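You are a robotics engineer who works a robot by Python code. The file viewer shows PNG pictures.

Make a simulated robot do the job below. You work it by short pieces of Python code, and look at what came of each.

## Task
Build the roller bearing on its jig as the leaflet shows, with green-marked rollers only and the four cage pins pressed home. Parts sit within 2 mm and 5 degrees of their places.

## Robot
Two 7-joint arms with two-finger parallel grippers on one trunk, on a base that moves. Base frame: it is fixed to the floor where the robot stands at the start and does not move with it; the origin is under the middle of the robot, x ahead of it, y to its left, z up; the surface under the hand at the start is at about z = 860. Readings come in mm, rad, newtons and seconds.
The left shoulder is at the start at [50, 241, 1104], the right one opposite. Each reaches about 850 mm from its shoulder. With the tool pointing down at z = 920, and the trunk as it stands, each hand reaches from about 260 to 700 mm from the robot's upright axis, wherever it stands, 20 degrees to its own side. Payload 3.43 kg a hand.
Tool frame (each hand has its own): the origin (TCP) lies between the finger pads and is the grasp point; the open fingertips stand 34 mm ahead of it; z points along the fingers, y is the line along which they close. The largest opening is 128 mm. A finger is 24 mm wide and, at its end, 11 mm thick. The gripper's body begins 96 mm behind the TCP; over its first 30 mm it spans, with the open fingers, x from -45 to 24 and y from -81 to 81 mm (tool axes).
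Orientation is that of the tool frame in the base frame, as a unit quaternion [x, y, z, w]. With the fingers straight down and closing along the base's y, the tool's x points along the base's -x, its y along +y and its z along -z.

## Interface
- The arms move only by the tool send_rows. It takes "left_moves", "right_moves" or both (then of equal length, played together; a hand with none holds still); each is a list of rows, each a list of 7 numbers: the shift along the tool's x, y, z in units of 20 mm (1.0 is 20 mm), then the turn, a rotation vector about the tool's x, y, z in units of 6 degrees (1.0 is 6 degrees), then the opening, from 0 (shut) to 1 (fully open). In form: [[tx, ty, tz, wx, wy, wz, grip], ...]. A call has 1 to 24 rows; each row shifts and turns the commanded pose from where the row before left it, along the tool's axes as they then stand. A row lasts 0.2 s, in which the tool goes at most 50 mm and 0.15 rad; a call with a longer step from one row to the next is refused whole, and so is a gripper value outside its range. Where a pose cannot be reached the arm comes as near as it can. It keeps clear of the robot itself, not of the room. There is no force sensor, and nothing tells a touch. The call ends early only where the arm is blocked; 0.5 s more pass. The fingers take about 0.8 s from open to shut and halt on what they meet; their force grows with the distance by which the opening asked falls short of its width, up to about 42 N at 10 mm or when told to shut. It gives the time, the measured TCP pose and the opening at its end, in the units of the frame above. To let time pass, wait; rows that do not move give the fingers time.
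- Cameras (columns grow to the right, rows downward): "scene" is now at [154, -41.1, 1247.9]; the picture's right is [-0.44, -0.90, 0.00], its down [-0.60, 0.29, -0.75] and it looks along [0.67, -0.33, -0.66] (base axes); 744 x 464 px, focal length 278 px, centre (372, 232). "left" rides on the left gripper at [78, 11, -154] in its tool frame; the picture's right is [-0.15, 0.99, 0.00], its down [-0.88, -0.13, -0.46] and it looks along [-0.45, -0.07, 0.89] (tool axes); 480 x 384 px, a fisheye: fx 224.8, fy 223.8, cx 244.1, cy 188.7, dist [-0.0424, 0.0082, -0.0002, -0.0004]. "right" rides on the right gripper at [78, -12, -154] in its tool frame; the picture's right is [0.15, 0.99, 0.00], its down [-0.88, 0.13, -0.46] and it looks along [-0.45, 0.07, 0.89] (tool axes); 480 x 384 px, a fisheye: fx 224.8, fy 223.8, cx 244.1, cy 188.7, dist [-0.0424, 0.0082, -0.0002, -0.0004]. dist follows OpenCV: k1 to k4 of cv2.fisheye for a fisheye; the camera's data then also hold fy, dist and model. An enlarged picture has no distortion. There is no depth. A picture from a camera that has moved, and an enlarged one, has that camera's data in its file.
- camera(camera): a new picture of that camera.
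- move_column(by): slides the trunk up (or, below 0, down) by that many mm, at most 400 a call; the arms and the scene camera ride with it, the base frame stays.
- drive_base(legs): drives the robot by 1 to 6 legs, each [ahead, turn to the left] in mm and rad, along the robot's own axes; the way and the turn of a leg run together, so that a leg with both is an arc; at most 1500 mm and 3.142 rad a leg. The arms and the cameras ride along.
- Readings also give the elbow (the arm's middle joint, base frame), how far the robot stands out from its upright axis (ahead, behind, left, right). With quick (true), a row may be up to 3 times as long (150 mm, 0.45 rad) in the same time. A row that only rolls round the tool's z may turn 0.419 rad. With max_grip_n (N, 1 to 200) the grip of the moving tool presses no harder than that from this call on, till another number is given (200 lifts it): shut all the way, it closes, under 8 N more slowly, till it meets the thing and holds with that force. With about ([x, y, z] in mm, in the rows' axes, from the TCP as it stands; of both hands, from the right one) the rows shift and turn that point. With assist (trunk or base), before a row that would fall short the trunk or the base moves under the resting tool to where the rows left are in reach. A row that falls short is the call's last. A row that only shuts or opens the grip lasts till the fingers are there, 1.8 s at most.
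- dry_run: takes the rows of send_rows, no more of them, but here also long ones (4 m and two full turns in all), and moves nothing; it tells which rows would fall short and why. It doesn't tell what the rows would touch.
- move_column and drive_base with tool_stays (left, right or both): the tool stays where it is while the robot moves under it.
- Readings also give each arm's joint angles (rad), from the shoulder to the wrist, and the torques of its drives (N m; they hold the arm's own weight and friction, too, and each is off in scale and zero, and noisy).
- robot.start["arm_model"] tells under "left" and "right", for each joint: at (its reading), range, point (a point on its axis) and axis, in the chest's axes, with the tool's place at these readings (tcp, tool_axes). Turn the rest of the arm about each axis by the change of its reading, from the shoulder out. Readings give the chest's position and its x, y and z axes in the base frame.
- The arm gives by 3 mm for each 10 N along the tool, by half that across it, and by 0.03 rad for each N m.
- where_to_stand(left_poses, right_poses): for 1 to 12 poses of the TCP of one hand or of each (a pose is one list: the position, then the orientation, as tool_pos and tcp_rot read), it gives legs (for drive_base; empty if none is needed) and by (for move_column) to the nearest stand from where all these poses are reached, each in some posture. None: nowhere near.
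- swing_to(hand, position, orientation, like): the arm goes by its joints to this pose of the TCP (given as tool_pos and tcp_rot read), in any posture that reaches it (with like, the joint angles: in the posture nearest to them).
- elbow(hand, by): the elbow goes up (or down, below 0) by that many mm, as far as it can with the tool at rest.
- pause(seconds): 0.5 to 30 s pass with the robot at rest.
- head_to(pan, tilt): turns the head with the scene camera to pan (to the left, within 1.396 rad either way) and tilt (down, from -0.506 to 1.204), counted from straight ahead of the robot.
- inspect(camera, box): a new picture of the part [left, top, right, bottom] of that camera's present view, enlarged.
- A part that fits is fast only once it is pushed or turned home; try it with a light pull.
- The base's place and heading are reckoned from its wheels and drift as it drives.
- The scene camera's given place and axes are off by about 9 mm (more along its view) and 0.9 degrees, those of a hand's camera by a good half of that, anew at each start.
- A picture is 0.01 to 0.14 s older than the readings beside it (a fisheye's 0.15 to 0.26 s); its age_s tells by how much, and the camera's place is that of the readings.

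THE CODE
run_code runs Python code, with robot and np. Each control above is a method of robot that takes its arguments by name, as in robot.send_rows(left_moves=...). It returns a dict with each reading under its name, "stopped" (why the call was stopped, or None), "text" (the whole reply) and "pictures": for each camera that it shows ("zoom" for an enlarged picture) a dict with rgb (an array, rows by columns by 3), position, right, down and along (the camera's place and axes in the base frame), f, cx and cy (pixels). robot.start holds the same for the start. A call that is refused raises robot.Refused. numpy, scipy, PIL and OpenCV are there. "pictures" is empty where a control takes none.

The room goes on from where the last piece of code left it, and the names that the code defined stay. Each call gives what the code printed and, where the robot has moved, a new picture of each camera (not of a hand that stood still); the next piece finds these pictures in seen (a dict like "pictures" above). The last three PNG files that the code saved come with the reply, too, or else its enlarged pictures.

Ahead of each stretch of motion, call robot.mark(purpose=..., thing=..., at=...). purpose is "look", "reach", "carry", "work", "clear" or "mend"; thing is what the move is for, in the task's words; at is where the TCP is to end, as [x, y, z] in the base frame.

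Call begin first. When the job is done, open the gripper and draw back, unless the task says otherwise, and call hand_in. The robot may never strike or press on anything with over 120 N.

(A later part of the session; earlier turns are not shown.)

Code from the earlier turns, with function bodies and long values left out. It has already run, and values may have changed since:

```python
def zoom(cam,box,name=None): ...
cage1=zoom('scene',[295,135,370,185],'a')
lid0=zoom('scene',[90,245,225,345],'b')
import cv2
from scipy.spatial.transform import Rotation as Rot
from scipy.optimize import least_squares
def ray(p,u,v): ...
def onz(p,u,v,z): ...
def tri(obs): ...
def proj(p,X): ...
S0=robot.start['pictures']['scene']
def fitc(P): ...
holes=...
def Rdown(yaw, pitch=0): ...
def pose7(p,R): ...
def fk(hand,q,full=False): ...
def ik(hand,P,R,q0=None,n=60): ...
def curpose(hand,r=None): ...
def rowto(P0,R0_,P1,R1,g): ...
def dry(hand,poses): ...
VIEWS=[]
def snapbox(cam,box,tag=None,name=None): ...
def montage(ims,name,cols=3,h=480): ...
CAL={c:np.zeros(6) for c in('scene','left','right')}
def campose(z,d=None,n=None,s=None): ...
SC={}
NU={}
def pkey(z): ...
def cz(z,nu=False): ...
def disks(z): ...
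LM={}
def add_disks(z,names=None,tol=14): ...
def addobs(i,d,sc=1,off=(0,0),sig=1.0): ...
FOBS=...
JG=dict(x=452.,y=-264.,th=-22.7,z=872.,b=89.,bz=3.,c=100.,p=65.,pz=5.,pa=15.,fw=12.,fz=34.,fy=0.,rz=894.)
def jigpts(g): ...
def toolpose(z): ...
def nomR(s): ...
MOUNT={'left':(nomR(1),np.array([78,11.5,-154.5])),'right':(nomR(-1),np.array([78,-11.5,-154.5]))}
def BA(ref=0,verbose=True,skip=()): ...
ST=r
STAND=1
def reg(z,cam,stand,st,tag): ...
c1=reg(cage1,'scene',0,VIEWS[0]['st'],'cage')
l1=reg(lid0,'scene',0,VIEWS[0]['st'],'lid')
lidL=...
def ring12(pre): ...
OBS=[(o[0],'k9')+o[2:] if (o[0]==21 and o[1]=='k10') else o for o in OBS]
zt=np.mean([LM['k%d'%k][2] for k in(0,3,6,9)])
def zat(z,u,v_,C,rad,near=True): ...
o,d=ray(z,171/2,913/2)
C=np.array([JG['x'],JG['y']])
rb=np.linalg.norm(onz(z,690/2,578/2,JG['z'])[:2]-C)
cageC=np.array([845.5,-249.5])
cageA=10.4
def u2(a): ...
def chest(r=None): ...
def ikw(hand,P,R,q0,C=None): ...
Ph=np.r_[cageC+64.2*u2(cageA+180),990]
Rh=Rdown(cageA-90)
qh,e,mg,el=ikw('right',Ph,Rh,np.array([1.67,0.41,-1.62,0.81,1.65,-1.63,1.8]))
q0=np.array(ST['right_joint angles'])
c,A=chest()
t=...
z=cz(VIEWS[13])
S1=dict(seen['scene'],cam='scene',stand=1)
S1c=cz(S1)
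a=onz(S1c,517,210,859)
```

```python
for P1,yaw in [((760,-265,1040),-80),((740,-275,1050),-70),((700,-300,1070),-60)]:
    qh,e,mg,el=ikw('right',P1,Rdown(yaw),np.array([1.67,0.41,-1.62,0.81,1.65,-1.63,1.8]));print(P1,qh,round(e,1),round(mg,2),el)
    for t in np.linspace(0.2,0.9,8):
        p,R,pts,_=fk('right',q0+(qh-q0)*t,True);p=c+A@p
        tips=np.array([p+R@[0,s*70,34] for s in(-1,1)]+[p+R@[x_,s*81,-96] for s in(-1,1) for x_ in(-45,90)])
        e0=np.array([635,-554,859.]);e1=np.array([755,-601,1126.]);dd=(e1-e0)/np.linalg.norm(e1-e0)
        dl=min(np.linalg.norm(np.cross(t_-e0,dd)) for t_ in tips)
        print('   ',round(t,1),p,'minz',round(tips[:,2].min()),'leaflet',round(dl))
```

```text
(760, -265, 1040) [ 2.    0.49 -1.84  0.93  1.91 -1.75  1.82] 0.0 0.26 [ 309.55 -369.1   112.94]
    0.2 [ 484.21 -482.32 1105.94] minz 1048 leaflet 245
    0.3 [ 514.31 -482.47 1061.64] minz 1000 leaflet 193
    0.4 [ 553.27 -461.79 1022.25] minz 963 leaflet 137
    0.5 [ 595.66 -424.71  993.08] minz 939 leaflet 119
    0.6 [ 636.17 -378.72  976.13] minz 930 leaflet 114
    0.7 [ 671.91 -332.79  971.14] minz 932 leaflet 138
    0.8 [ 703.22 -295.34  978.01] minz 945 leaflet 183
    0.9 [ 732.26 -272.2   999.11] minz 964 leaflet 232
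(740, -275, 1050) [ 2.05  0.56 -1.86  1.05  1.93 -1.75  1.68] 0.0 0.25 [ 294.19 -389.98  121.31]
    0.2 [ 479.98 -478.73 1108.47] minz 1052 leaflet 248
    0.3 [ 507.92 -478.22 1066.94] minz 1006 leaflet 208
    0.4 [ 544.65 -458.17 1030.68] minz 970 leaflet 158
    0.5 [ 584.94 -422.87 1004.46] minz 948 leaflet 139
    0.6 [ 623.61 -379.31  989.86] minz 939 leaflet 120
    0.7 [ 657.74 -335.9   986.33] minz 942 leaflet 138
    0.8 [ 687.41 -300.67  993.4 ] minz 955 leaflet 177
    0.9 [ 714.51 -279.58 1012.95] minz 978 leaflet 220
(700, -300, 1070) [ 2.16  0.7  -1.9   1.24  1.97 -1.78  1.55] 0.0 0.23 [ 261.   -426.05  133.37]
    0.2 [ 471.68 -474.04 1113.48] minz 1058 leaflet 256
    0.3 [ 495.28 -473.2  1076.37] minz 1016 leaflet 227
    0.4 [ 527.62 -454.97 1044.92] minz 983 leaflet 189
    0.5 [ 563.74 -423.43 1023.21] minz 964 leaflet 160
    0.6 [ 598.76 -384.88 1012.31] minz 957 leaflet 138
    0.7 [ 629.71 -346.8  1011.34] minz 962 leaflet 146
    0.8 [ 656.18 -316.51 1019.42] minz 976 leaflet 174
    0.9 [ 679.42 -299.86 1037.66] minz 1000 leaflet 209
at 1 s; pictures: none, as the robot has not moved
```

```python
P1=np.array([762.,-265,1040]);R1=Rdown(cageA-90)
qh,e,mg,el=ikw('right',P1,R1,np.array([1.67,0.41,-1.62,0.81,1.65,-1.63,1.8]))
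robot.mark(purpose="reach",thing="cage",at=[782,-261,908])
r=robot.swing_to(hand='right',position=list(map(float,P1)),orientation=list(map(float,Rot.from_matrix(R1).as_quat())),like=list(map(float,qh)));ST=r;print(r['text'])
CMD={'right':[P1,R1,1.0],'left':[*curpose('left'),1.0]}
```

```text
clock: 5.6
left_tool_pos: [544.7, -1.3, 1179.4]
left_tcp_rot: [-0.001, 1.0, 0.0, 0.0]
left_opening: 128.1
left_joint angles: [2.175, 0.12, -1.328, 1.299, 2.114, -1.988, 1.372]
left_joint torques: [11.49, 1.39, 4.66, -3.12, 0.08, -0.02, -0.07]
left_elbow: [474.9, 261.3, 1283.4]
right_tool_pos: [762.1, -264.2, 1039.0]
right_tcp_rot: [0.641, 0.768, 0.001, -0.001]
right_opening: 127.8
right_joint angles: [1.951, 0.48, -1.745, 0.894, 1.834, -1.784, 1.805]
right_joint torques: [14.43, -0.41, 4.84, -1.37, 0.05, -0.04, 0.05]
right_elbow: [490.0, -365.1, 1205.4]
trunk travel left (down, up): [-275.0, 126.0]
robot x, y, heading: [172.9, -1.7, 0.003]
stands out: [672.0, 280.0, 325.0, 431.0]
chest position: [171.2, -0.3, 1105.7]
chest axes: [[1.0, 0.0019, -0.0002], [-0.0019, 1.0, 0.0001], [0.0002, -0.0001, 1.0]]
head pan, tilt: [-0.456, 0.726]
at 6 s; pictures: scene, right
```

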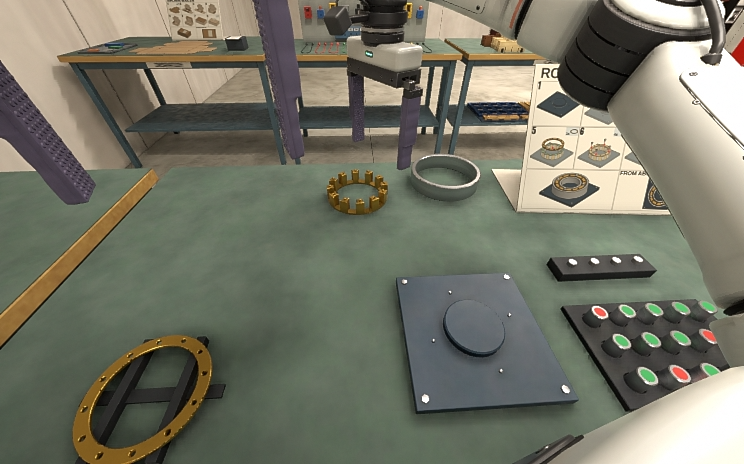

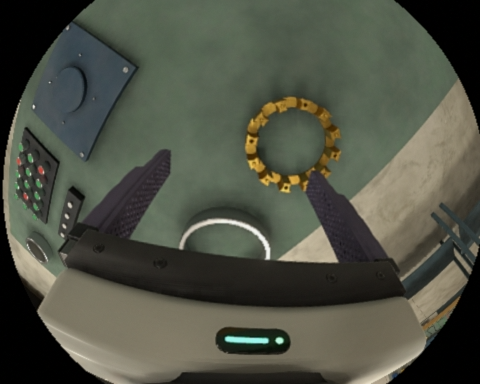

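```python
w=[snapbox('right',[240,92,346,198],'cage'),snapbox('right',[25,18,145,162],'jig'),snapbox('scene',[315,160,400,218],'cage'),snapbox('scene',[388,262,585,415],'jig'),snapbox('scene',[575,290,744,395],'tray'),snapbox('right',[12,125,70,225],'tray'),snapbox('scene',[335,80,435,180],'finger'),snapbox('right',[172,185,278,270],'outer')]
print([z['id'] for z in w]);print(add_disks(w[4]),add_disks(w[5]))
montage([w[0],w[1]],'a',2,960);montage([w[6],w[7]],'b',2,600)
```

```text
[26, 27, 28, 29, 30, 31, 32, 33]
10 15
at 6 s; pictures: a.png, b.png
```

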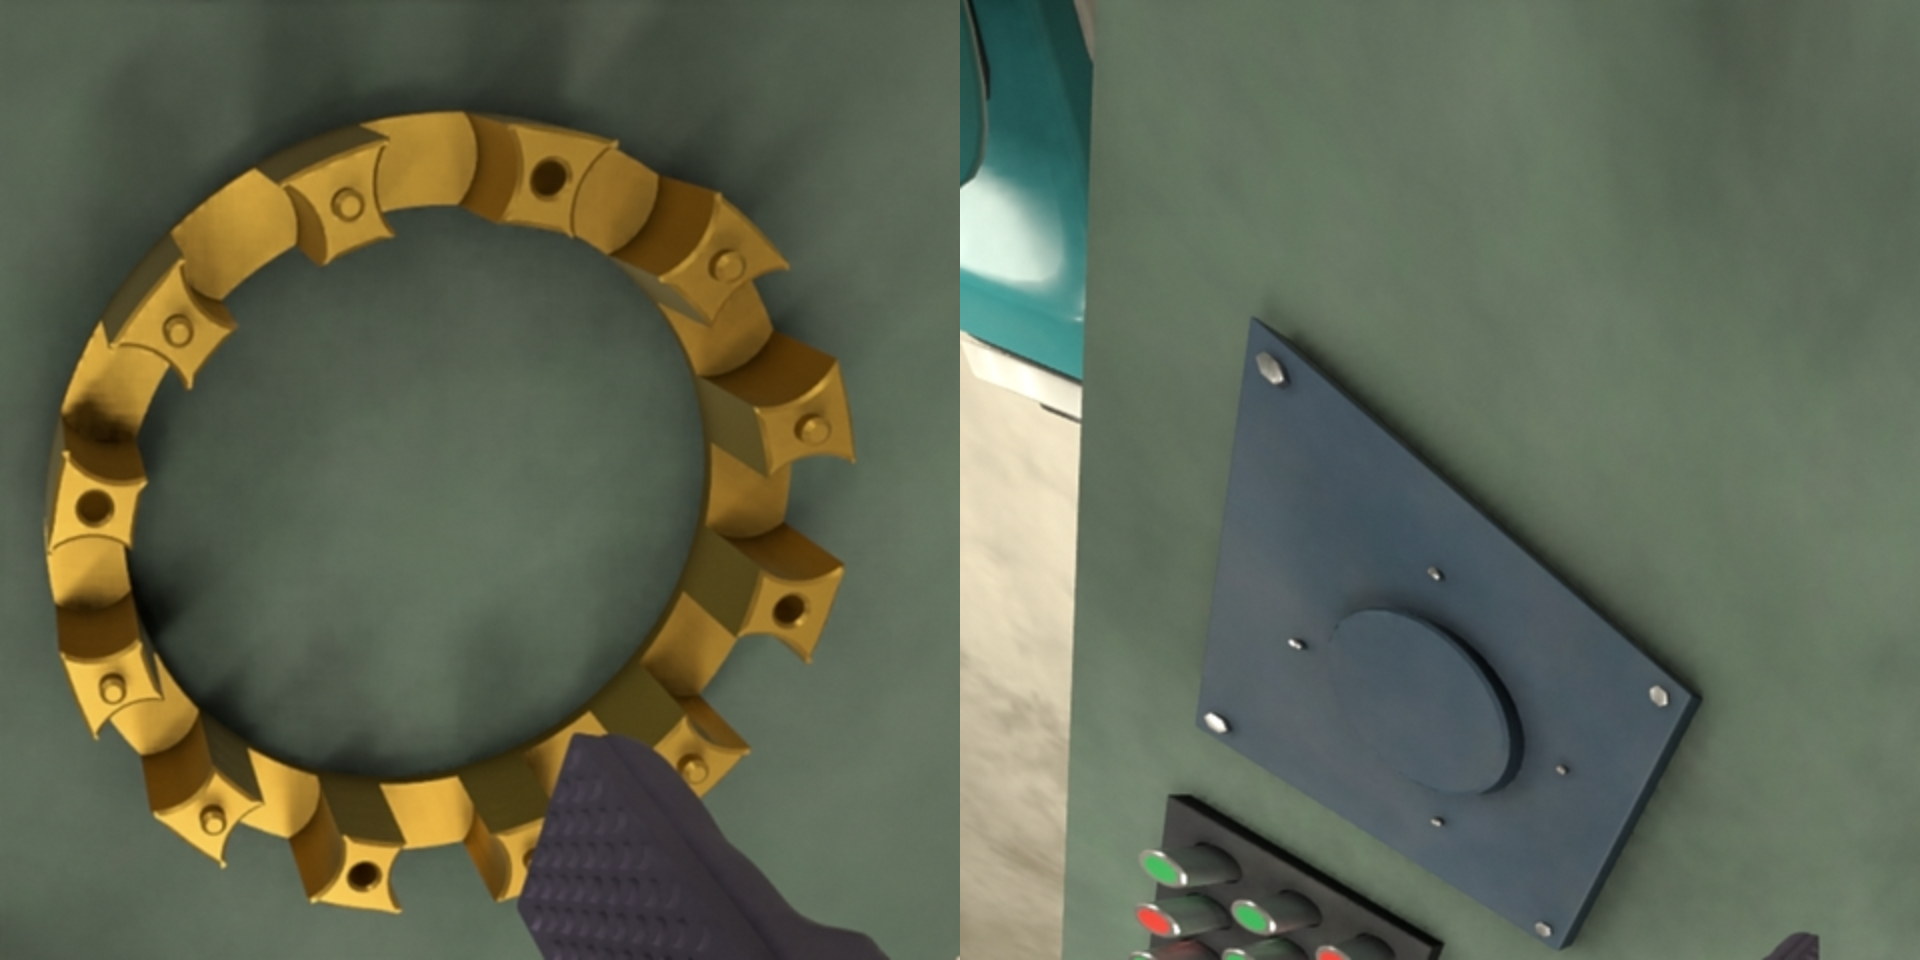

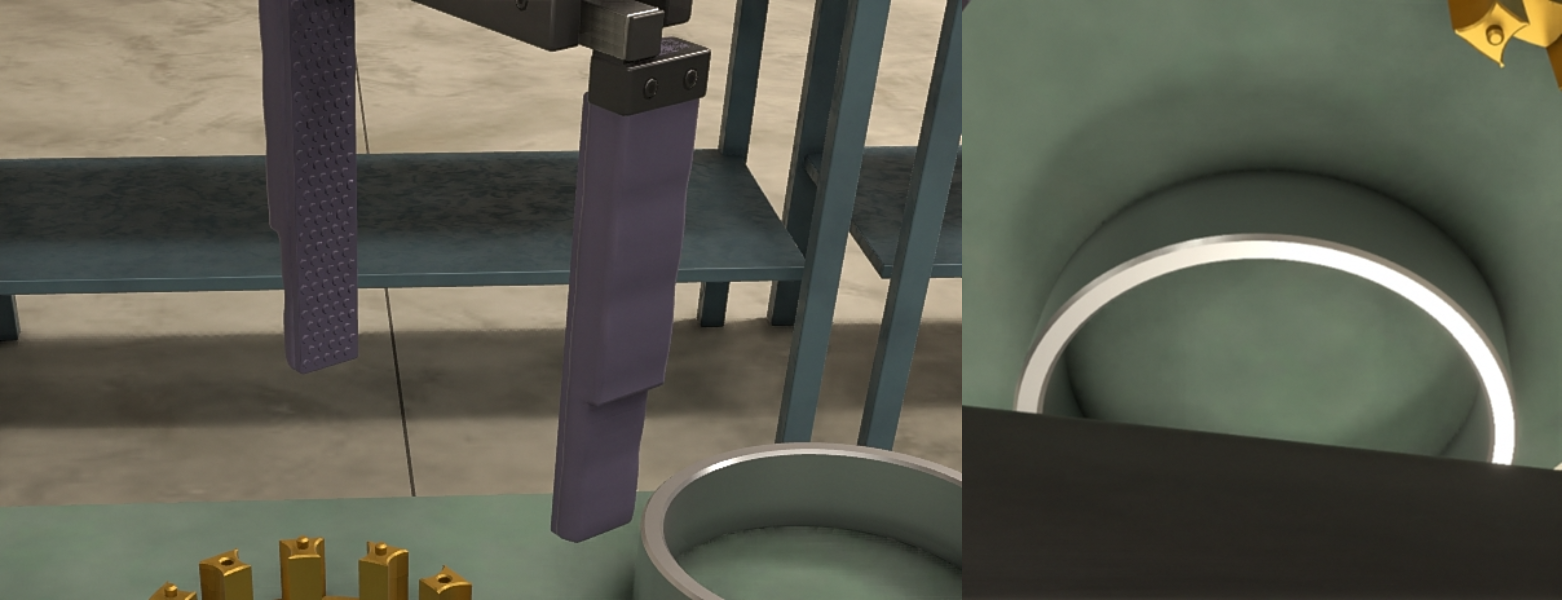

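```python
addobs(26,dict(k6=(95,508),k9=(365,875),k0=(790,609),k3=(550,178),k7=(112,690),k8=(212,821),k11=(694,770),k1=(815,429),k2=(729,267),k4=(348,205),k5=(177,332)),2)
addobs(27,dict(NL=(1270,368),NR=(1215,722),FL=(1659,695),FR=(1543,930),pl=(1433,572),pn=(1293,642),pf=(1561,769),pr=(1436,821),cNL=(1252,318),cFL=(1692,702),cFR=(1560,950),cNR=(1196,724)),2,(960,0))
OBS=[o[:4]+(2.0,) if o[0] in(13,24) else o for o in OBS]
JG.update(kx=846.,ky=-250.,ka=10.4,kz=893.,ks=4.)
_jig0=jigpts
def jigpts(g):
    o=_jig0(g)
    for k in range(12):
        a=np.radians(g['ka']+30*k);o['k%d'%k]=np.array([g['kx']+g['p']*np.cos(a),g['ky']+g['p']*np.sin(a),g['kz']+(g['ks'] if k%3 else 0)])
    return o
BA(ref=1)
z=cz(VIEWS[26],True);cageC=np.array([JG['kx'],JG['ky']]);cageA=JG['ka']
for nm,(u,v_) in dict(a=(66,452),b=(50,553),c=(147,483),d=(130,546),e=(836,360),f=(854,461),g=(758,407),h=(768,474)).items():
    X=onz(z,u/2,v_/2,JG['kz']-0.7);print(nm,np.linalg.norm(X[:2]-cageC),np.degrees(np.arctan2(*(X[:2]-cageC)[::-1])))
print([zat(z,u/2,v_/2,cageC,56.5,False)[2] for u,v_ in[(704,470),(400,773),(600,688)]])
z=cz(VIEWS[32],True);P,R=toolpose(VIEWS[26]);print(proj(z,[P+R@[x_,y_,34] for y_ in(64,-64) for x_ in(12,-12)])*600/464)
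```

```text
0 right tray 10 rms 0.12 max 0.31 | 1 right tray 10 rms 0.12 max 0.23 | 4 left tray 15 rms 0.17 max 0.40 | 7 scene tray 15 rms 0.14 max 0.31 | 2 right jig 11 rms 0.65 max 1.03 | 3 left jig 10 rms 0.40 max 0.92 | 8 scene jig 12 rms 0.50 max 0.99 | 15 scene tray 11 rms 0.12 max 0.25 | 16 right tray 15 rms 0.17 max 0.42 | 19 left tray 15 rms 0.22 max 0.40 | 17 right jig 9 rms 0.92 max 2.67 | 18 left jig 11 rms 0.61 max 1.67 | 14 scene jig 12 rms 0.75 max 2.74 | 13 scene cage 12 rms 0.54 max 1.08 | 21 left cage 5 rms 1.58 max 3.77 | 22 right cage 4 rms 1.22 max 2.61 | 24 scene cage 12 rms 0.73 max 1.42 | 25 scene lid 12 rms 0.22 max 0.56 | 20 left lid 11 rms 0.36 max 1.01 | 5 left lid 7 rms 0.50 max 0.98 | 30 scene tray 10 rms 0.13 max 0.28 | 31 right tray 15 rms 0.14 max 0.26 | 26 right cage 11 rms 0.39 max 0.78 | 27 right jig 12 rms 0.80 max 3.31 | f [-4.87 -0.44] f [-3.68 -0.9 ] f [-5.7  -0.92] f [-5.78  2.06] f [1.35 1.63] f [ 2.8  -3.03] f [1.02 0.97] f [1.11 3.34] 
scene [ -7.72  -1.72  -2.67 -12.42   5.87  -3.95] +- [0.9  1.34 2.09 1.32 1.69 1.5 ]
left [-1.91 -1.78 -4.21  3.81 -2.73  1.61] +- [0.46 0.81 2.26 2.17 1.57 1.71]
right [ 1.18 -1.15 -0.95 -5.47 13.15 -2.9 ] +- [0.53 0.71 2.11 1.32 1.43 1.8 ]
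{'x': '449.62±1.10', 'y': '-257.76±0.57', 'th': '-22.69±0.11', 'z': '875.22±2.12', 'b': '87.79±0.17', 'bz': '3.55±0.25', 'c': '99.14±0.19', 'p': '63.84±0.15', 'pz': '4.70±0.26', 'pa': '15.02±0.11', 'fw': '11.83±0.26', 'fz': '34.52±1.40', 'fy': '1.96±0.73', 'rz': '896.07±2.11', 'kx': '842.66±1.29', 'ky': '-249.44±0.74', 'ka': '10.83±0.13', 'kz': '895.18±2.15', 'ks': '3.66±0.25'} {0: array([ 4.32,  0.79,  1.66, -0.25])}
a 70.79226209309077 -176.21089049620952
b 70.88859998845939 -161.5249746914792
c 55.67585789848786 -174.74053460583204
d 56.72493795013051 -162.98297876942695
e 71.31116377909815 48.057016166291454
f 71.46127543467247 33.171550201714865
g 57.202614407997295 46.84094368051168
h 56.717840853516755 34.512637475605494
[np.float64(863.2483707178642), np.float64(861.6799586428872), np.float64(862.975952161758)]
[[306.63 388.45]
 [364.71 370.82]
 [553.   545.68]
 [614.64 521.96]]
at 6 s; pictures: none, as the robot has not moved
```

```python
for k,v_ in NU.items():print(k[:5],v_)
for i in (0,16,26,3,18):
    z=VIEWS[i];P,R=toolpose(z);print(z['cam'],R.T@(z['position']-P),np.degrees((Rot.from_quat(z['st'][z['cam']+'_tcp_rot']).inv()*Rot.from_matrix(R)).as_rotvec()))
g=[snapbox('scene',[55,160,115,220],'finger'),snapbox('scene',[265,115,325,175],'finger'),snapbox('scene',[340,110,420,180],'finger')]
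print([z['id'] for z in g])
for z in g:
    im=z['rgb'].copy()
    for h in('left','right'):
        P,R=curpose(h)
        for u,v_ in proj(cz(z),[P+R@[x_,y_,34] for y_ in(64,-64) for x_ in(11.6,-11.6)]):cv2.circle(im,(int(u),int(v_)),3,(255,0,0),-1)
    z['ov']=im
montage([z['ov'] for z in g],'a',2,464)
```

```text
('left', 0, np.float64(294.5), np.float64(9.3), np.float64(1334.2)) [-0.02  0.6   0.79 -1.98  0.08 -0.61]
('right', 0, np.float64(205.5), np.float64(-433.4), np.float64(1332.2)) [ 0.28  0.14  0.53 -0.37  0.61  0.12]
('scene', 0, np.float64(154.0), np.float64(-41.1), np.float64(1247.9)) [ 0.87  0.41 -1.57 -1.22  1.65  0.72]
('left', 1, np.float64(468.5), np.float64(10.0), np.float64(1333.1)) [-0.8  -2.66 -1.36  4.54 -1.6   0.34]
('right', 1, np.float64(380.9), np.float64(-433.0), np.float64(1331.1)) [ 0.52 -0.73 -0.6   1.96  3.12  0.  ]
('scene', 1, np.float64(327.7), np.float64(-41.0), np.float64(1247.4)) [-0.15 -0.01  0.31 -0.77  0.01 -0.74]
('right', 1, np.float64(736.0), np.float64(-192.1), np.float64(1194.0)) [ 2.69  0.49  0.05 -1.82  0.84 -0.15]
('scene', 1, np.float64(325.5), np.float64(-41.2), np.float64(1248.7)) [-0.58 -0.41  0.48  2.33 -1.53 -0.04]
right [  77.33  -12.3  -154.93] [ 0.   -0.02  0.18]
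right [  77.92  -11.28 -153.74] [-0.08 -0.01  0.03]
right [  76.34  -12.4  -154.67] [-0.07  0.1  -0.11]
left [  78.45   10.93 -154.83] [-0.   -0.06  0.06]
left [  78.51   12.13 -154.46] [-0.09  0.08 -0.02]
[34, 35, 36]
at 6 s; pictures: a.png
```

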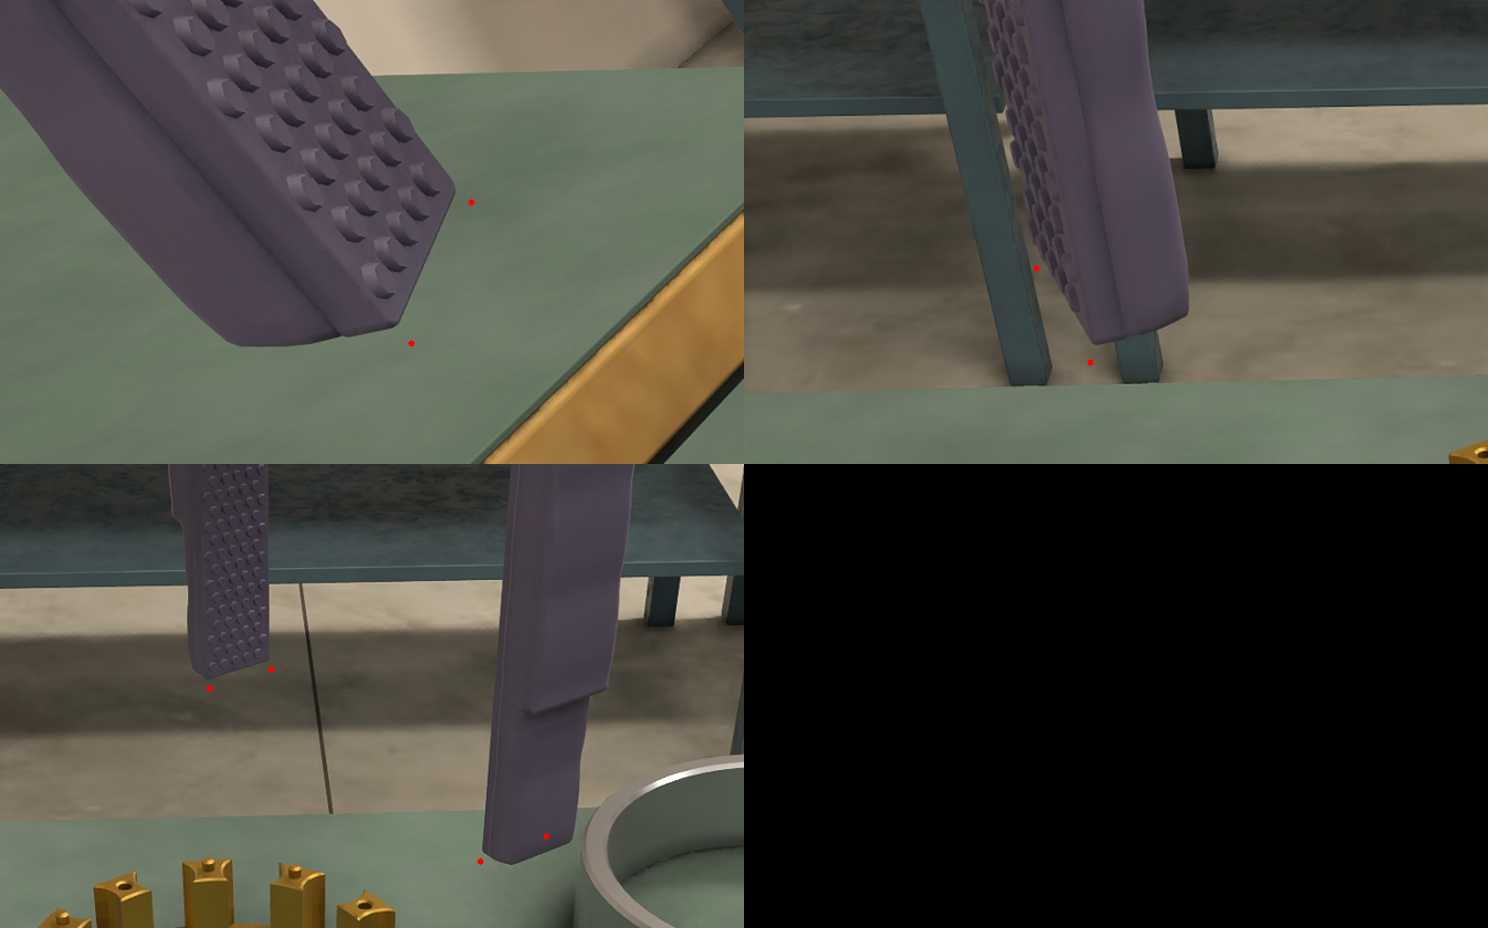

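```python
TOBS=[(34,'left',1,1,398,325),(34,'left',-1,1,456,191),(35,'left',1,-1,351,344),(36,'right',1,1,208,215),(36,'right',-1,1,269,195),(36,'right',1,-1,483,388)]
JG.update(fs=0.,fl=0.,fr=0.)
def BA(ref=0,verbose=True,skip=(),sp=.6,sr=2.,sf=0.01):
    obs=[o for o in OBS if o[0] not in skip]
    jk=list(JG);jn=set(jigpts(JG));free=sorted({o[1] for o in obs}-jn)
    stands=sorted({VIEWS[o[0]]['stand'] for o in obs}-{ref});keys=sorted({pkey(VIEWS[o[0]]) for o in obs+TOBS})
    tk=sorted({(o[1],)+tuple(VIEWS[o[0]]['st'][o[1]+'_tool_pos']) for o in TOBS})
    cams=list(CAL);byv={}
    for o in obs: byv.setdefault(o[0],[]).append(o)
    byv={i:([o[1] for o in os_],np.array([o[2:4] for o in os_]),np.array([o[4] for o in os_])[:,None],pkey(VIEWS[i])) for i,os_ in byv.items()}
    x0=np.r_[np.concatenate([CAL[c] for c in cams]),[JG[k] for k in jk],np.concatenate([LM[k] for k in free]),np.concatenate([SC.get(s,np.zeros(4)) for s in stands]+[[]]),np.concatenate([NU.get(k,np.zeros(6)) for k in keys]),np.zeros(3*len(tk))]
    def un(x):
        i=18;cal={c:x[6*j:6*j+6] for j,c in enumerate(cams)};g=dict(zip(jk,x[i:i+len(jk)]));i+=len(jk)
        lm={k:x[i+3*j:i+3*j+3] for j,k in enumerate(free)};i+=3*len(free);sc={s:x[i+4*j:i+4*j+4] for j,s in enumerate(stands)};i+=4*len(stands)
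        nu={k:x[i+6*j:i+6*j+6] for j,k in enumerate(keys)};i+=6*len(keys);tn={k:x[i+3*j:i+3*j+3] for j,k in enumerate(tk)};lm.update(jigpts(g));return cal,g,lm,sc,nu,tn
    rob=lambda e:np.sign(e)*np.sqrt(8*(np.sqrt(1+e*e/4)-1))
    memo={}
    def cp(z,k,d,n,s):
        kk=(k,d.tobytes(),n.tobytes(),None if s is None else s.tobytes())
        if kk not in memo:memo[kk]=campose(z,d,n,s)
        return memo[kk]
    def res(x,rep=False):
        cal,g,lm,sc,nu,tn=un(x);r=[];fs={c:1+g['f'+c[0]]/100 for c in cams}
        for i,(ns,uv,sg,k) in byv.items():
            z=VIEWS[i];P,R=cp(z,k,cal[z['cam']],nu[k],sc.get(z['stand']));c=(np.array([lm[n] for n in ns])-P)@R;f=z['f']*fs[z['cam']]
            e=np.c_[z['cx']+f*c[:,0]/c[:,2],z['cy']+f*c[:,1]/c[:,2]]-uv
            if rep:print(i,z['cam'][0],z['tag'],len(e),'%.2f/%.2f'%(np.sqrt((e**2).mean()),abs(e).max()),end=' | ')
            r.append(rob(e/sg).ravel())
        for i,sx,sy,u,v_ in FOBS:
            z=VIEWS[i];Rc,pc=MOUNT[z['cam']];d=cal[z['cam']];P=pc+Rc@d[:3];R=Rc@Rot.from_rotvec(d[3:]/1000).as_matrix();f=z['f']*fs[z['cam']]
            c=(np.array([sx*g['fw'],sy*(z['st'][z['cam']+'_opening']/2+g['fy']),g['fz']])-P)@R
            e=np.array([z['cx']+f*c[0]/c[2]-u,z['cy']+f*c[1]/c[2]-v_]);r.append(e/3)
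            if rep:print('f',e,end=' ')
        for i,h,sx,sy,u,v_ in TOBS:
            z=VIEWS[i];k=pkey(z);P,R=cp(z,k,cal[z['cam']],nu[k],None);Pt,Rt=curpose(h,z['st']);f=z['f']*fs[z['cam']]
            c=(Pt+tn[(h,)+tuple(z['st'][h+'_tool_pos'])]+Rt@np.array([sx*g['fw'],sy*(z['st'][h+'_opening']/2+g['fy']),g['fz']])-P)@R
            e=np.array([z['cx']+f*c[0]/c[2]-u,z['cy']+f*c[1]/c[2]-v_]);r.append(e/2)
            if rep:print('t',e,end=' ')
        for c in cams:r.append(cal[c]/([6,6,8,10,10,10] if c=='scene' else [3,3,4,6,6,6]))
        for k in keys:r.append(nu[k]/[sp,sp,sp,sr,sr,sr])
        for k in tk:r.append(tn[k]/.5)
        for s in stands:r.append(sc[s]/[15,15,30,.3])
        r.append([(g['fz']-34)/1.,(g['fw']-12)/2,(g['fy']-.5)/.7,g['fs']/sf,g['fl']/sf,g['fr']/sf]+[(lm[k][2]-g['rz'])/.15 for k in free if k[0]=='r'])
        return np.concatenate(r)
    s=least_squares(res,x0,max_nfev=15,x_scale='jac')
    cal,g,lm,sc,nu,tn=un(s.x);CAL.update(cal);JG.update(g);LM.update(lm);SC.clear();SC.update(sc);NU.update(nu)
    sd=np.sqrt(np.diag(np.linalg.inv(s.jac.T@s.jac)));cs,gs=un(sd)[:2]
    if verbose:
        res(s.x,True);print()
        for k in keys:print(k[0],k[1],nu[k])
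        print(list(tn.values()))
    print('cost',s.cost)
    for c in cams:print(c,cal[c],'+-',cs[c])
    print(' '.join('%s=%.2f±%.2f'%(k,g[k],gs[k]) for k in jk),sc)
BA(ref=1,sf=1.0,verbose=False);BA(ref=1)
```

```text
cost 122.76177010967463
scene [ -7.82   0.13  -1.56 -12.61   7.33  -2.8 ] +- [0.75 0.93 1.24 1.52 1.7  1.55]
left [-1.94 -1.13  1.66  7.37 -2.4   3.95] +- [0.46 0.66 1.47 2.14 1.76 1.71]
right [ 1.42 -1.1   3.22 -4.21 10.53 -1.51] +- [0.43 0.62 1.4  1.81 1.59 1.74]
x=449.07±0.63 y=-258.01±0.49 th=-22.82±0.09 z=872.41±1.23 b=87.78±0.16 bz=3.56±0.25 c=99.14±0.18 p=63.81±0.14 pz=4.72±0.25 pa=15.02±0.11 fw=11.29±0.14 fz=33.70±0.93 fy=0.34±0.27 rz=893.30±1.21 kx=842.03±0.73 ky=-250.57±0.59 ka=10.71±0.12 kz=892.10±1.25 ks=3.67±0.24 fs=0.18±0.20 fl=-0.69±0.30 fr=-0.32±0.30 {0: array([ 3.42,  0.95,  0.81, -0.11])}
0 r tray 10 0.13/0.30 | 1 r tray 10 0.12/0.20 | 4 l tray 15 0.18/0.41 | 7 s tray 15 0.15/0.31 | 2 r jig 11 0.62/1.09 | 3 l jig 10 0.40/0.87 | 8 s jig 12 0.52/1.11 | 15 s tray 11 0.14/0.31 | 16 r tray 15 0.23/0.53 | 19 l tray 15 0.26/0.49 | 17 r jig 9 0.90/2.63 | 18 l jig 11 0.74/1.97 | 14 s jig 12 0.75/2.80 | 13 s cage 12 0.52/0.99 | 21 l cage 5 1.64/4.08 | 22 r cage 4 1.32/2.69 | 24 s cage 12 0.75/1.67 | 25 s lid 12 0.25/0.64 | 20 l lid 11 0.41/1.14 | 5 l lid 7 0.48/0.95 | 30 s tray 10 0.18/0.42 | 31 r tray 15 0.16/0.30 | 26 r cage 11 0.39/0.81 | 27 r jig 12 0.81/3.30 | f [-1.9  4.1] f [-0.46  0.36] f [-6.35  1.13] f [-5.25  1.52] f [3.06 4.61] f [ 3.86 -2.78] f [-0.67  2.41] f [-0.19  2.02] t [-1.83  1.84] t [ 0.07 -1.62] t [ 2.02 -0.28] t [1.25 0.99] t [0.99 2.63] t [0.37 0.35] 
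left 0 [-0.04  0.74  0.77 -2.23 -0.91 -1.2 ]
left 1 [-1.35 -2.18 -1.48  5.88 -2.68  1.32]
right 0 [ 0.38 -0.16  0.43  0.75  1.92 -0.16]
right 1 [ 0.68 -1.61 -1.16  3.87  4.26  0.4 ]
right 1 [ 1.99  0.11  0.05 -1.68  2.19  0.4 ]
scene 0 [ 0.61  0.26 -0.83 -1.31  1.32  0.22]
scene 1 [-0.54 -0.34  0.26  2.01 -1.6   0.19]
scene 1 [-0.15  0.08  0.57 -1.21  0.59 -0.5 ]
[array([ 0.75, -0.5 , -0.69]), array([0.56, 0.34, 0.79])]
cost 127.23174779367437
scene [ -8.17   0.1   -0.   -12.8    7.74  -2.23] +- [0.72 0.92 1.05 1.44 1.65 1.54]
left [-1.93 -1.66 -0.23  5.01 -2.57  4.34] +- [0.46 0.63 1.22 1.9  1.74 1.7 ]
right [ 1.53 -1.44  2.77 -5.51 10.14 -0.92] +- [0.42 0.56 1.11 1.47 1.54 1.71]
x=449.57±0.57 y=-257.98±0.48 th=-22.87±0.09 z=871.87±1.21 b=87.74±0.16 bz=3.55±0.25 c=99.09±0.17 p=63.80±0.13 pz=4.70±0.25 pa=15.02±0.11 fw=11.29±0.14 fz=33.78±0.93 fy=0.25±0.26 rz=892.80±1.19 kx=842.35±0.72 ky=-250.85±0.57 ka=10.66±0.11 kz=891.61±1.23 ks=3.67±0.24 fs=0.00±0.01 fl=-0.00±0.01 fr=-0.00±0.01 {0: array([ 3.37,  1.05,  0.62, -0.11])}
at 6 s; pictures: none, as the robot has not moved
```

```python
from scipy.spatial.transform import Slerp
def plan(hand,wps,acc=14.,wmax=0.135):
    """wps: (P,R,grip,speed mm/row,blend mm). Returns rows along a rounded path with eased ends."""
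    P0,R0_,g0=CMD[hand];Ps=[np.array(P0,float)]+[np.array(w[0],float) for w in wps];Rs=[R0_]+[w[1] for w in wps];gs=[g0]+[w[2] for w in wps]
    vs=[w[3] for w in wps];bl=[0]+[w[4] if len(w)>4 else 0 for w in wps];n=len(wps)
    X=np.array([np.r_[Ps[i],0,0,0,gs[i]] for i in range(n+1)])
    rv=np.zeros(3)
    for i in range(1,n+1):
        q=Rot.from_matrix(Rs[i]@R0_.T).as_rotvec()
        if np.linalg.norm(q)>1e-9:
            alt=q-2*np.pi*q/np.linalg.norm(q)
            if np.linalg.norm(alt-rv)<np.linalg.norm(q-rv):q=alt
        X[i,3:6]=rv=q
    L=[max(np.linalg.norm(X[i+1,:3]-X[i,:3]),1e-6) for i in range(n)]
    pts=[];vv=[]
    for i in range(n):
        a=min(bl[i]/L[i],.5) if i>0 else 0;b=min(bl[i+1]/L[i],.5) if i<n-1 else 0
        for t in np.linspace(a,1-b,40):pts.append(X[i]+(X[i+1]-X[i])*t);vv.append(vs[i])
        if b>0:
            A_=pts[-1];C_=X[i+1]+(X[i+2]-X[i+1])*min(bl[i+1]/L[i+1],.5)
            for t in np.linspace(0,1,30)[1:-1]:pts.append((1-t)**2*A_+2*t*(1-t)*X[i+1]+t*t*C_);vv.append(vs[i]+(vs[i+1]-vs[i])*t)
    pts=np.array(pts);vv=np.array(vv);d=np.diff(pts,axis=0)
    ds=np.maximum(np.linalg.norm(d[:,:3],axis=1),np.linalg.norm(d[:,3:6],axis=1)*vv[1:]/wmax)+1e-9
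    v=vv.astype(float).copy();v[0]=v[-1]=1.0
    for i in range(len(ds)):v[i+1]=min(v[i+1],np.sqrt(v[i]**2+2*acc*ds[i]))
    for i in range(len(ds)-1,-1,-1):v[i]=min(v[i],np.sqrt(v[i+1]**2+2*acc*ds[i]))
    T=np.r_[0,np.cumsum(2*ds/(v[1:]+v[:-1]))];N=max(1,int(np.ceil(T[-1])))
    rows=[];P,R=Ps[0],R0_
    for k in range(1,N+1):
        x=np.array([np.interp(T[-1]*k/N,T,pts[:,j]) for j in range(7)]);Rn=Rot.from_rotvec(x[3:6]).as_matrix()@R0_
        rows.append(rowto(P,R,x[:3],Rn,np.clip(x[6],0,1)));P,R=x[:3],Rn
    return rows
def applyrows(hand,rows):
    P,R,g=CMD[hand]
    for r_ in rows:P=P+R@(np.array(r_[:3])*20);R=R@Rot.from_rotvec(np.radians(np.array(r_[3:6])*6)).as_matrix();g=r_[6]
    CMD[hand]=[P,R,g]
def report(hand):
    P,R=curpose(hand);Pc,Rc,g=CMD[hand]
    print(hand,'t',ST['clock'],'at',P,'err',P-Pc,'rot(deg)',np.degrees(Rot.from_matrix(R@Rc.T).as_rotvec()),'open',ST[hand+'_opening'],'q',np.array(ST[hand+'_joint angles']),'tq',np.array(ST[hand+'_joint torques']),'stopped',ST['stopped'])
def send(right=None,left=None,**kw):
    global ST
    mv={h:r_ for h,r_ in(('right',right),('left',left)) if r_ is not None};N=max(len(r_) for r_ in mv.values())
    mv={h:r_+[[0,0,0,0,0,0,r_[-1][6]]]*(N-len(r_)) for h,r_ in mv.items()}
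    for i in range(0,N,24):
        ST=robot.send_rows(**{h+'_moves':r_[i:i+24] for h,r_ in mv.items()},**kw)
        for h in mv:applyrows(h,mv[h][i:i+24])
        if ST['stopped']:print('STOPPED',ST['text']);break
    for h in mv:report(h)
    return not ST['stopped']
def check(hand,rows):
    t=robot.dry_run(**{hand+'_moves':rows[:24]})['text'];print(len(rows),'rows:',t);return 'short' not in t or 'no row' in t
def grip(hand,g,**kw): return send(**{hand:[[0,0,0,0,0,0,float(g)]]},**kw)
cageC=np.array([JG['kx'],JG['ky']]);cageA=JG['ka']
Pg=np.r_[cageC+64*u2(cageA+180),907.];Rg=Rdown(cageA-90)
rows=plan('right',[(Pg+[0,0,55],Rg,40/128,25,25),(Pg,Rg,34/128,14)])
check('right',rows);print(Pg)
```

```text
9 rows: every row is in reach
[ 779.45 -262.69  907.  ]
at 6 s; pictures: scene
```

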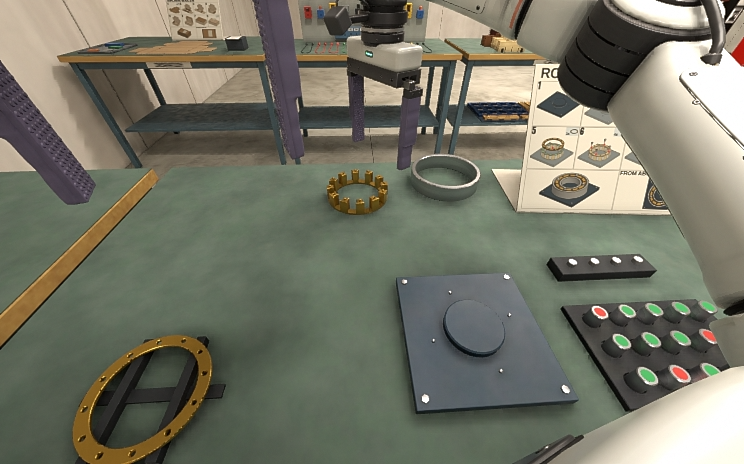

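```python
robot.mark(purpose="reach",thing="cage",at=list(map(float,Pg)))
send(right=rows)
def snapat(cam,X,half,tag=None):
    base=dict(ST['pictures'][cam]) if cam in ST.get('pictures',{}) else dict(robot.camera(camera=cam)['pictures'][cam]);base.update(cam=cam,stand=STAND)
    b=cz(base);X=np.array(X,float);d=X-b['position'];d/=np.linalg.norm(d);e1=np.cross(d,b['down']);e1/=np.linalg.norm(e1);e2=np.cross(d,e1)
    uv=proj(b,[X+half*(np.cos(a)*e1+np.sin(a)*e2) for a in np.linspace(0,6.28,16)]);H,W=base['rgb'].shape[:2]
    lo=np.clip(uv.min(0),0,[W-8,H-8]);hi=np.clip(uv.max(0),lo+8,[W,H])
    return snapbox(cam,[lo[0],lo[1],hi[0],hi[1]],tag)
def mark(z,pts,col=(255,0,0),im=None,sc=2,r=3):
    im=cv2.resize(z['rgb'],None,fx=sc,fy=sc,interpolation=cv2.INTER_CUBIC) if im is None else im
    for u,v_ in proj(cz(z),np.array(pts)):
        if abs(u)<5000 and abs(v_)<5000:cv2.circle(im,(int(u*sc),int(v_*sc)),r,col,-1)
    return im
a=snapat('right',np.r_[cageC,885],88,'cage');b=snapat('right',np.r_[Pg[:2],885],40,'cage');print(a['id'],b['id'])
K=[LM['k%d'%k] for k in range(12)]
montage([mark(a,K),mark(b,K)],'a',2,960)
```

```text
right t 7.7 at [ 779.4 -263.3  927.6] err [-0.05 -0.61 20.6 ] rot(deg) [ 0.34 -1.92 -0.27] open 33.9 q [ 1.76  0.52 -1.76  0.98  1.75 -1.55  1.84] tq [-3.1  -1.64 -1.99  0.77  0.16  0.96  0.14] stopped None
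37 38
at 8 s; pictures: scene, right, left, a.png
```

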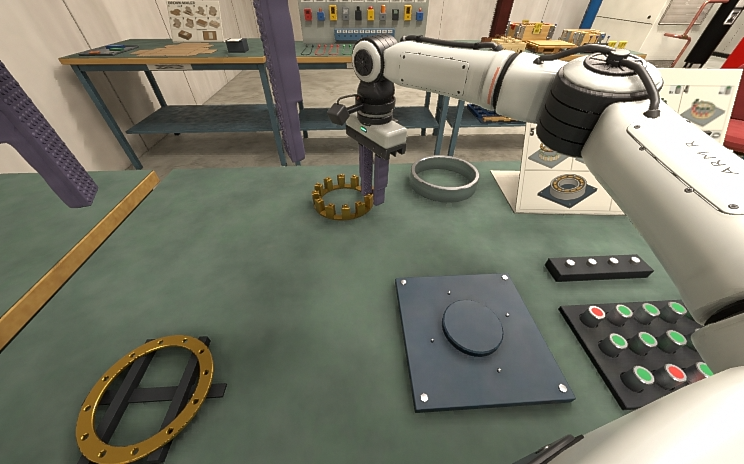

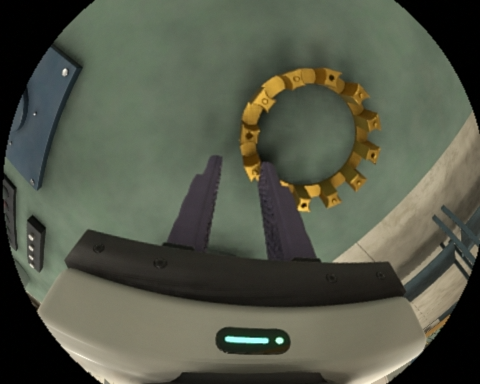

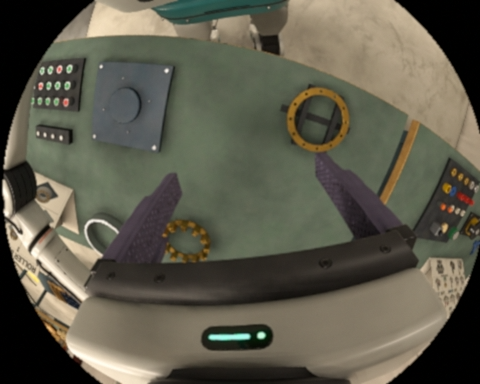

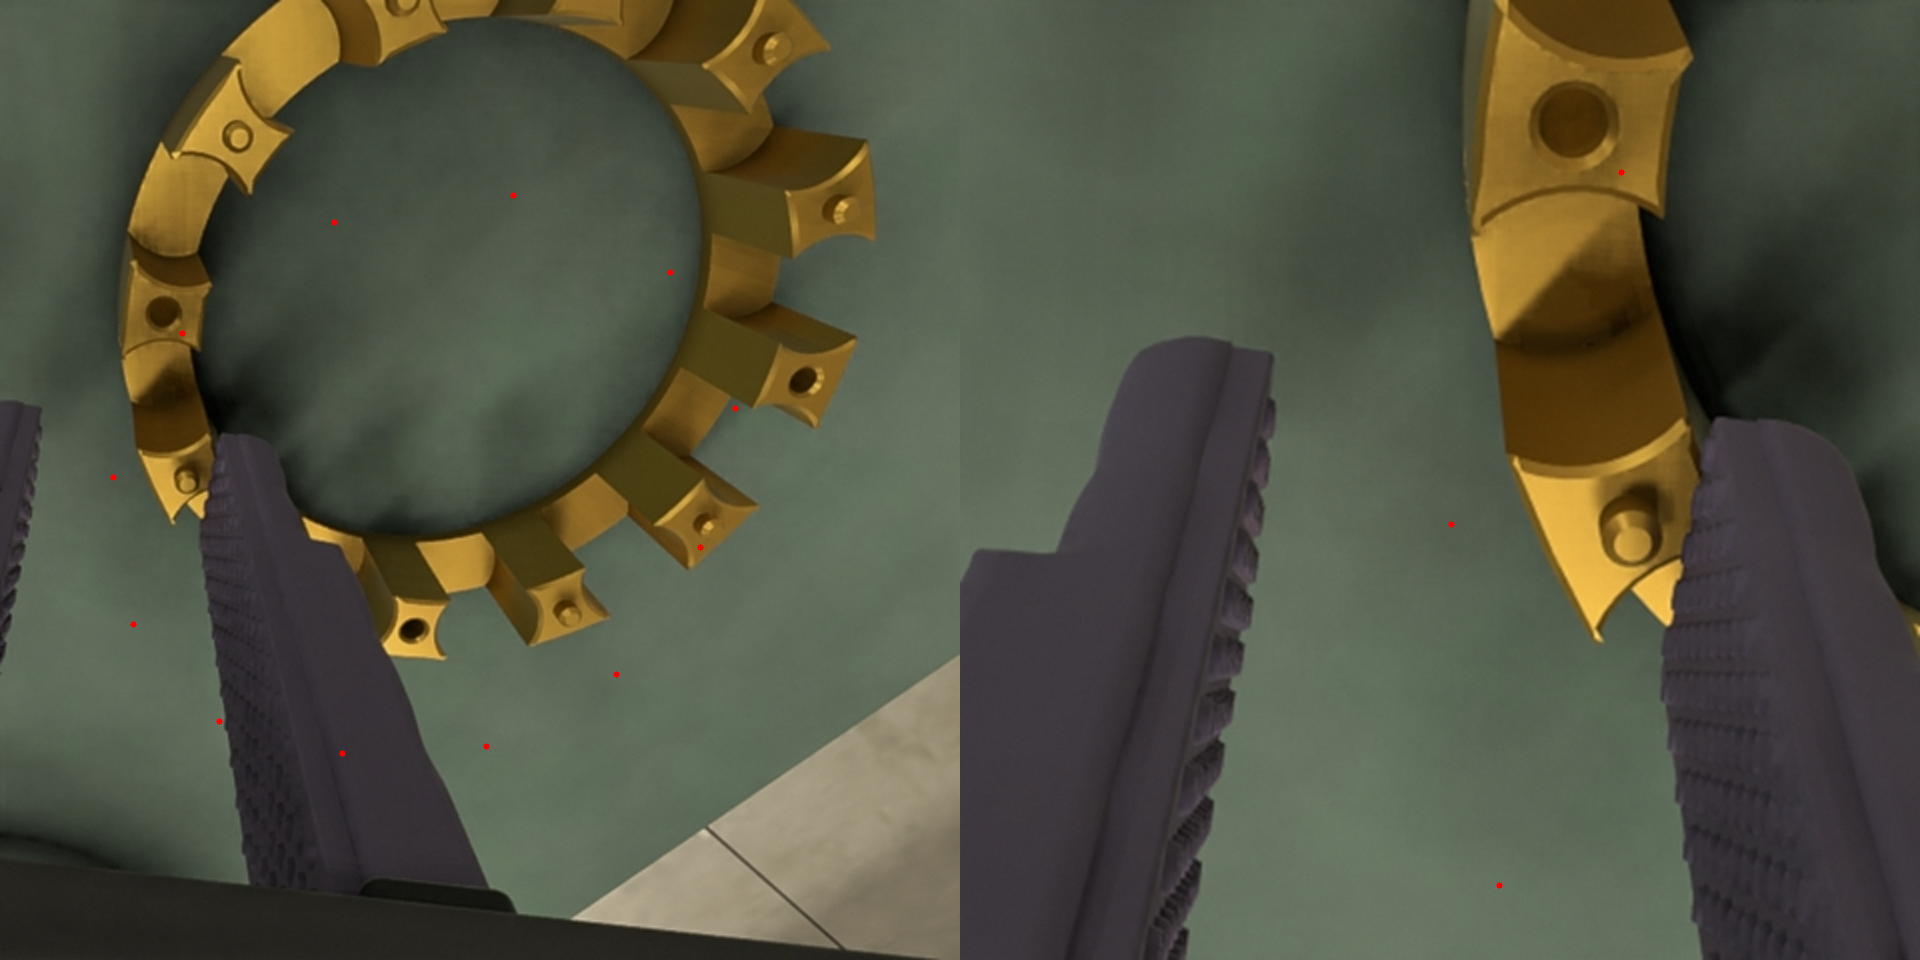

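```python
KS=3.7
def cagepts():
    return {'k%d'%k:np.r_[64*u2(30*k),KS if k%3 else 0] for k in range(12)}
def pnp(views,model,x0,fix=None,sc=2,prior=None):
    """views: [(z,{name:(u,v)})]; pose x=[x,y,z,yaw,tiltx,tilty] (mm,deg)"""
    cs=[(cz(z),d) for z,d in views]
    def T(x): return Rot.from_rotvec(np.radians([x[4],x[5],0])).as_matrix()@Rot.from_euler('z',x[3],degrees=True).as_matrix()
    def res(x):
        r=[(proj(c,np.array([x[:3]+T(x)@model[k] for k in d]))-np.array(list(d.values()))/sc).ravel() for c,d in cs]
        if prior is not None:r.append((x-np.array(x0))/np.array(prior))
        return np.concatenate(r)
    s=least_squares(res,np.array(x0,float),loss='soft_l1');print('pnp',s.x,'rms',np.sqrt((s.fun**2).mean()).round(2),'sd',np.sqrt(np.diag(np.linalg.inv(s.jac.T@s.jac)))*.6);return s.x
d37=dict(k6=(163,313),k7=(186,482),k9=(413,630),k10=(568,614),k11=(708,527),k0=(805,380),k1=(843,212),k2=(772,48),k5=(237,137))
x=pnp([(VIEWS[37],d37)],cagepts(),[845,-220,892,10,0,0])
x=pnp([(VIEWS[37],d37)],cagepts(),[845,-220,892,10,0,0],prior=[99,99,99,99,.01,.01])
s=snapat('scene',[845,-235,880],110,'cage');t=snapat('scene',[450,-258,872],130,'jig')
montage([mark(s,[x[:3]+np.r_[64*u2(x[3]+30*k),0] for k in range(12)],sc=1),mark(t,[LM[k] for k in('FL','FR','NL','NR','pn','pf','pl','pr')],sc=1)],'a',2,464)
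print(ST['text'])
```

```text
pnp [ 840.31 -214.32  891.4    12.57   -0.32   -0.16] rms 0.7 sd [0.17 0.1  0.38 0.1  0.26 0.36]
pnp [ 840.28 -214.33  891.49   12.6    -0.     -0.  ] rms 0.64 sd [0.15 0.09 0.27 0.08 0.01 0.01]
clock: 7.7
left_tool_pos: [540.4, -1.7, 1182.2]
left_tcp_rot: [-0.001, 1.0, 0.001, 0.003]
left_opening: 128.1
left_joint angles: [2.169, 0.124, -1.33, 1.309, 2.112, -1.983, 1.375]
left_joint torques: [11.01, 1.79, 4.39, -2.77, 0.03, 0.1, -0.02]
left_elbow: [473.5, 257.0, 1282.6]
right_tool_pos: [779.4, -263.3, 927.6]
right_tcp_rot: [0.64, 0.768, 0.013, 0.011]
right_opening: 33.9
right_joint angles: [1.756, 0.517, -1.765, 0.979, 1.752, -1.548, 1.838]
right_joint torques: [-3.1, -1.64, -1.99, 0.77, 0.16, 0.96, 0.14]
right_elbow: [498.6, -376.3, 1154.8]
right joints allow a turn about the tool's z of: [1.222, -4.712]
trunk travel left (down, up): [-275.0, 126.0]
robot x, y, heading: [172.7, -1.7, 0.003]
stands out: [673.0, 280.0, 327.0, 441.0]
chest position: [166.4, 0.4, 1107.9]
chest axes: [[1.0, 0.0016, 0.0043], [-0.0016, 1.0, -0.0012], [-0.0043, 0.0012, 1.0]]
head pan, tilt: [-0.456, 0.726]
at 8 s; pictures: a.png
```

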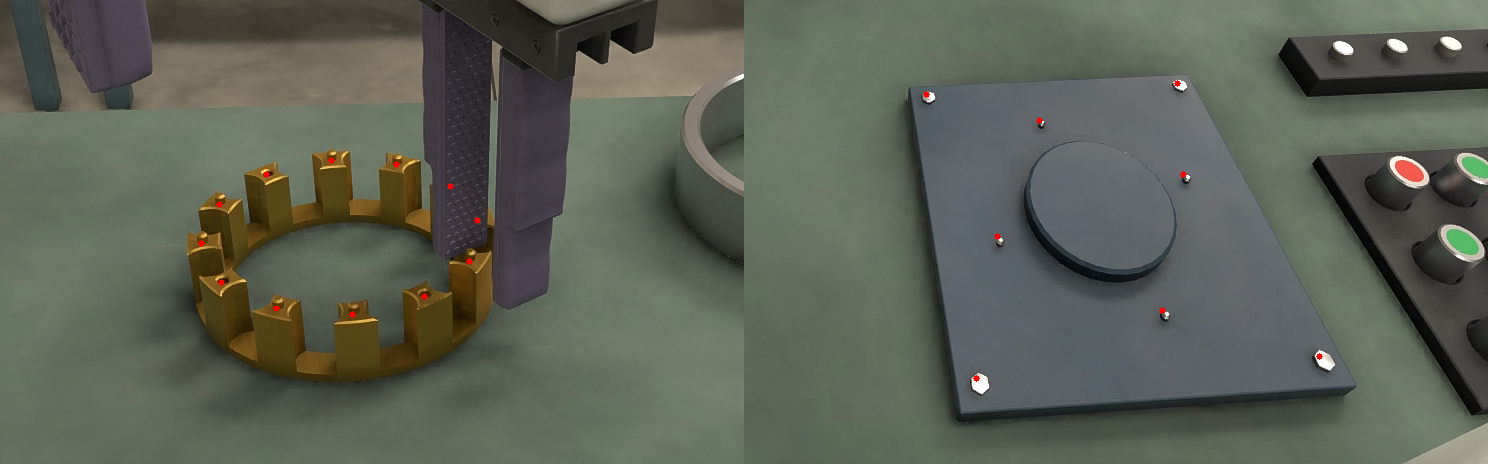

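```python
cageC=x[:2].copy();cageA=x[3]
Pg=np.r_[cageC+64*u2(cageA+180),907.];Rg=Rdown(cageA-90)
robot.mark(purpose="mend",thing="cage",at=list(map(float,Pg+[0,0,33])))
Pc,Rc,g_=CMD['right']
rows=plan('right',[(np.r_[Pc[:2],948],Rc,g_,20,8),(Pg+[0,0,41],Rg,g_,20,6),(Pg+[0,0,33],Rg,g_,10)])
send(right=rows)
a=snapat('right',np.r_[cageC,885],88,'cage');print(a['id'])
K=[np.r_[cageC+64*u2(cageA+30*k),x[2]+(KS if k%3 else 0)] for k in range(12)]
montage([mark(a,K)],'a',2,960)
```

```text
right t 9.4 at [ 777.5 -228.7  939.4] err [-0.32 -0.41 -0.6 ] rot(deg) [-0.02  0.16 -0.26] open 34.7 q [ 1.79  0.43 -1.77  0.94  1.8  -1.6   1.85] tq [14.72 -0.43  5.11 -2.1   0.01  0.    0.05] stopped None
41
at 9 s; pictures: scene, right, left, a.png
```

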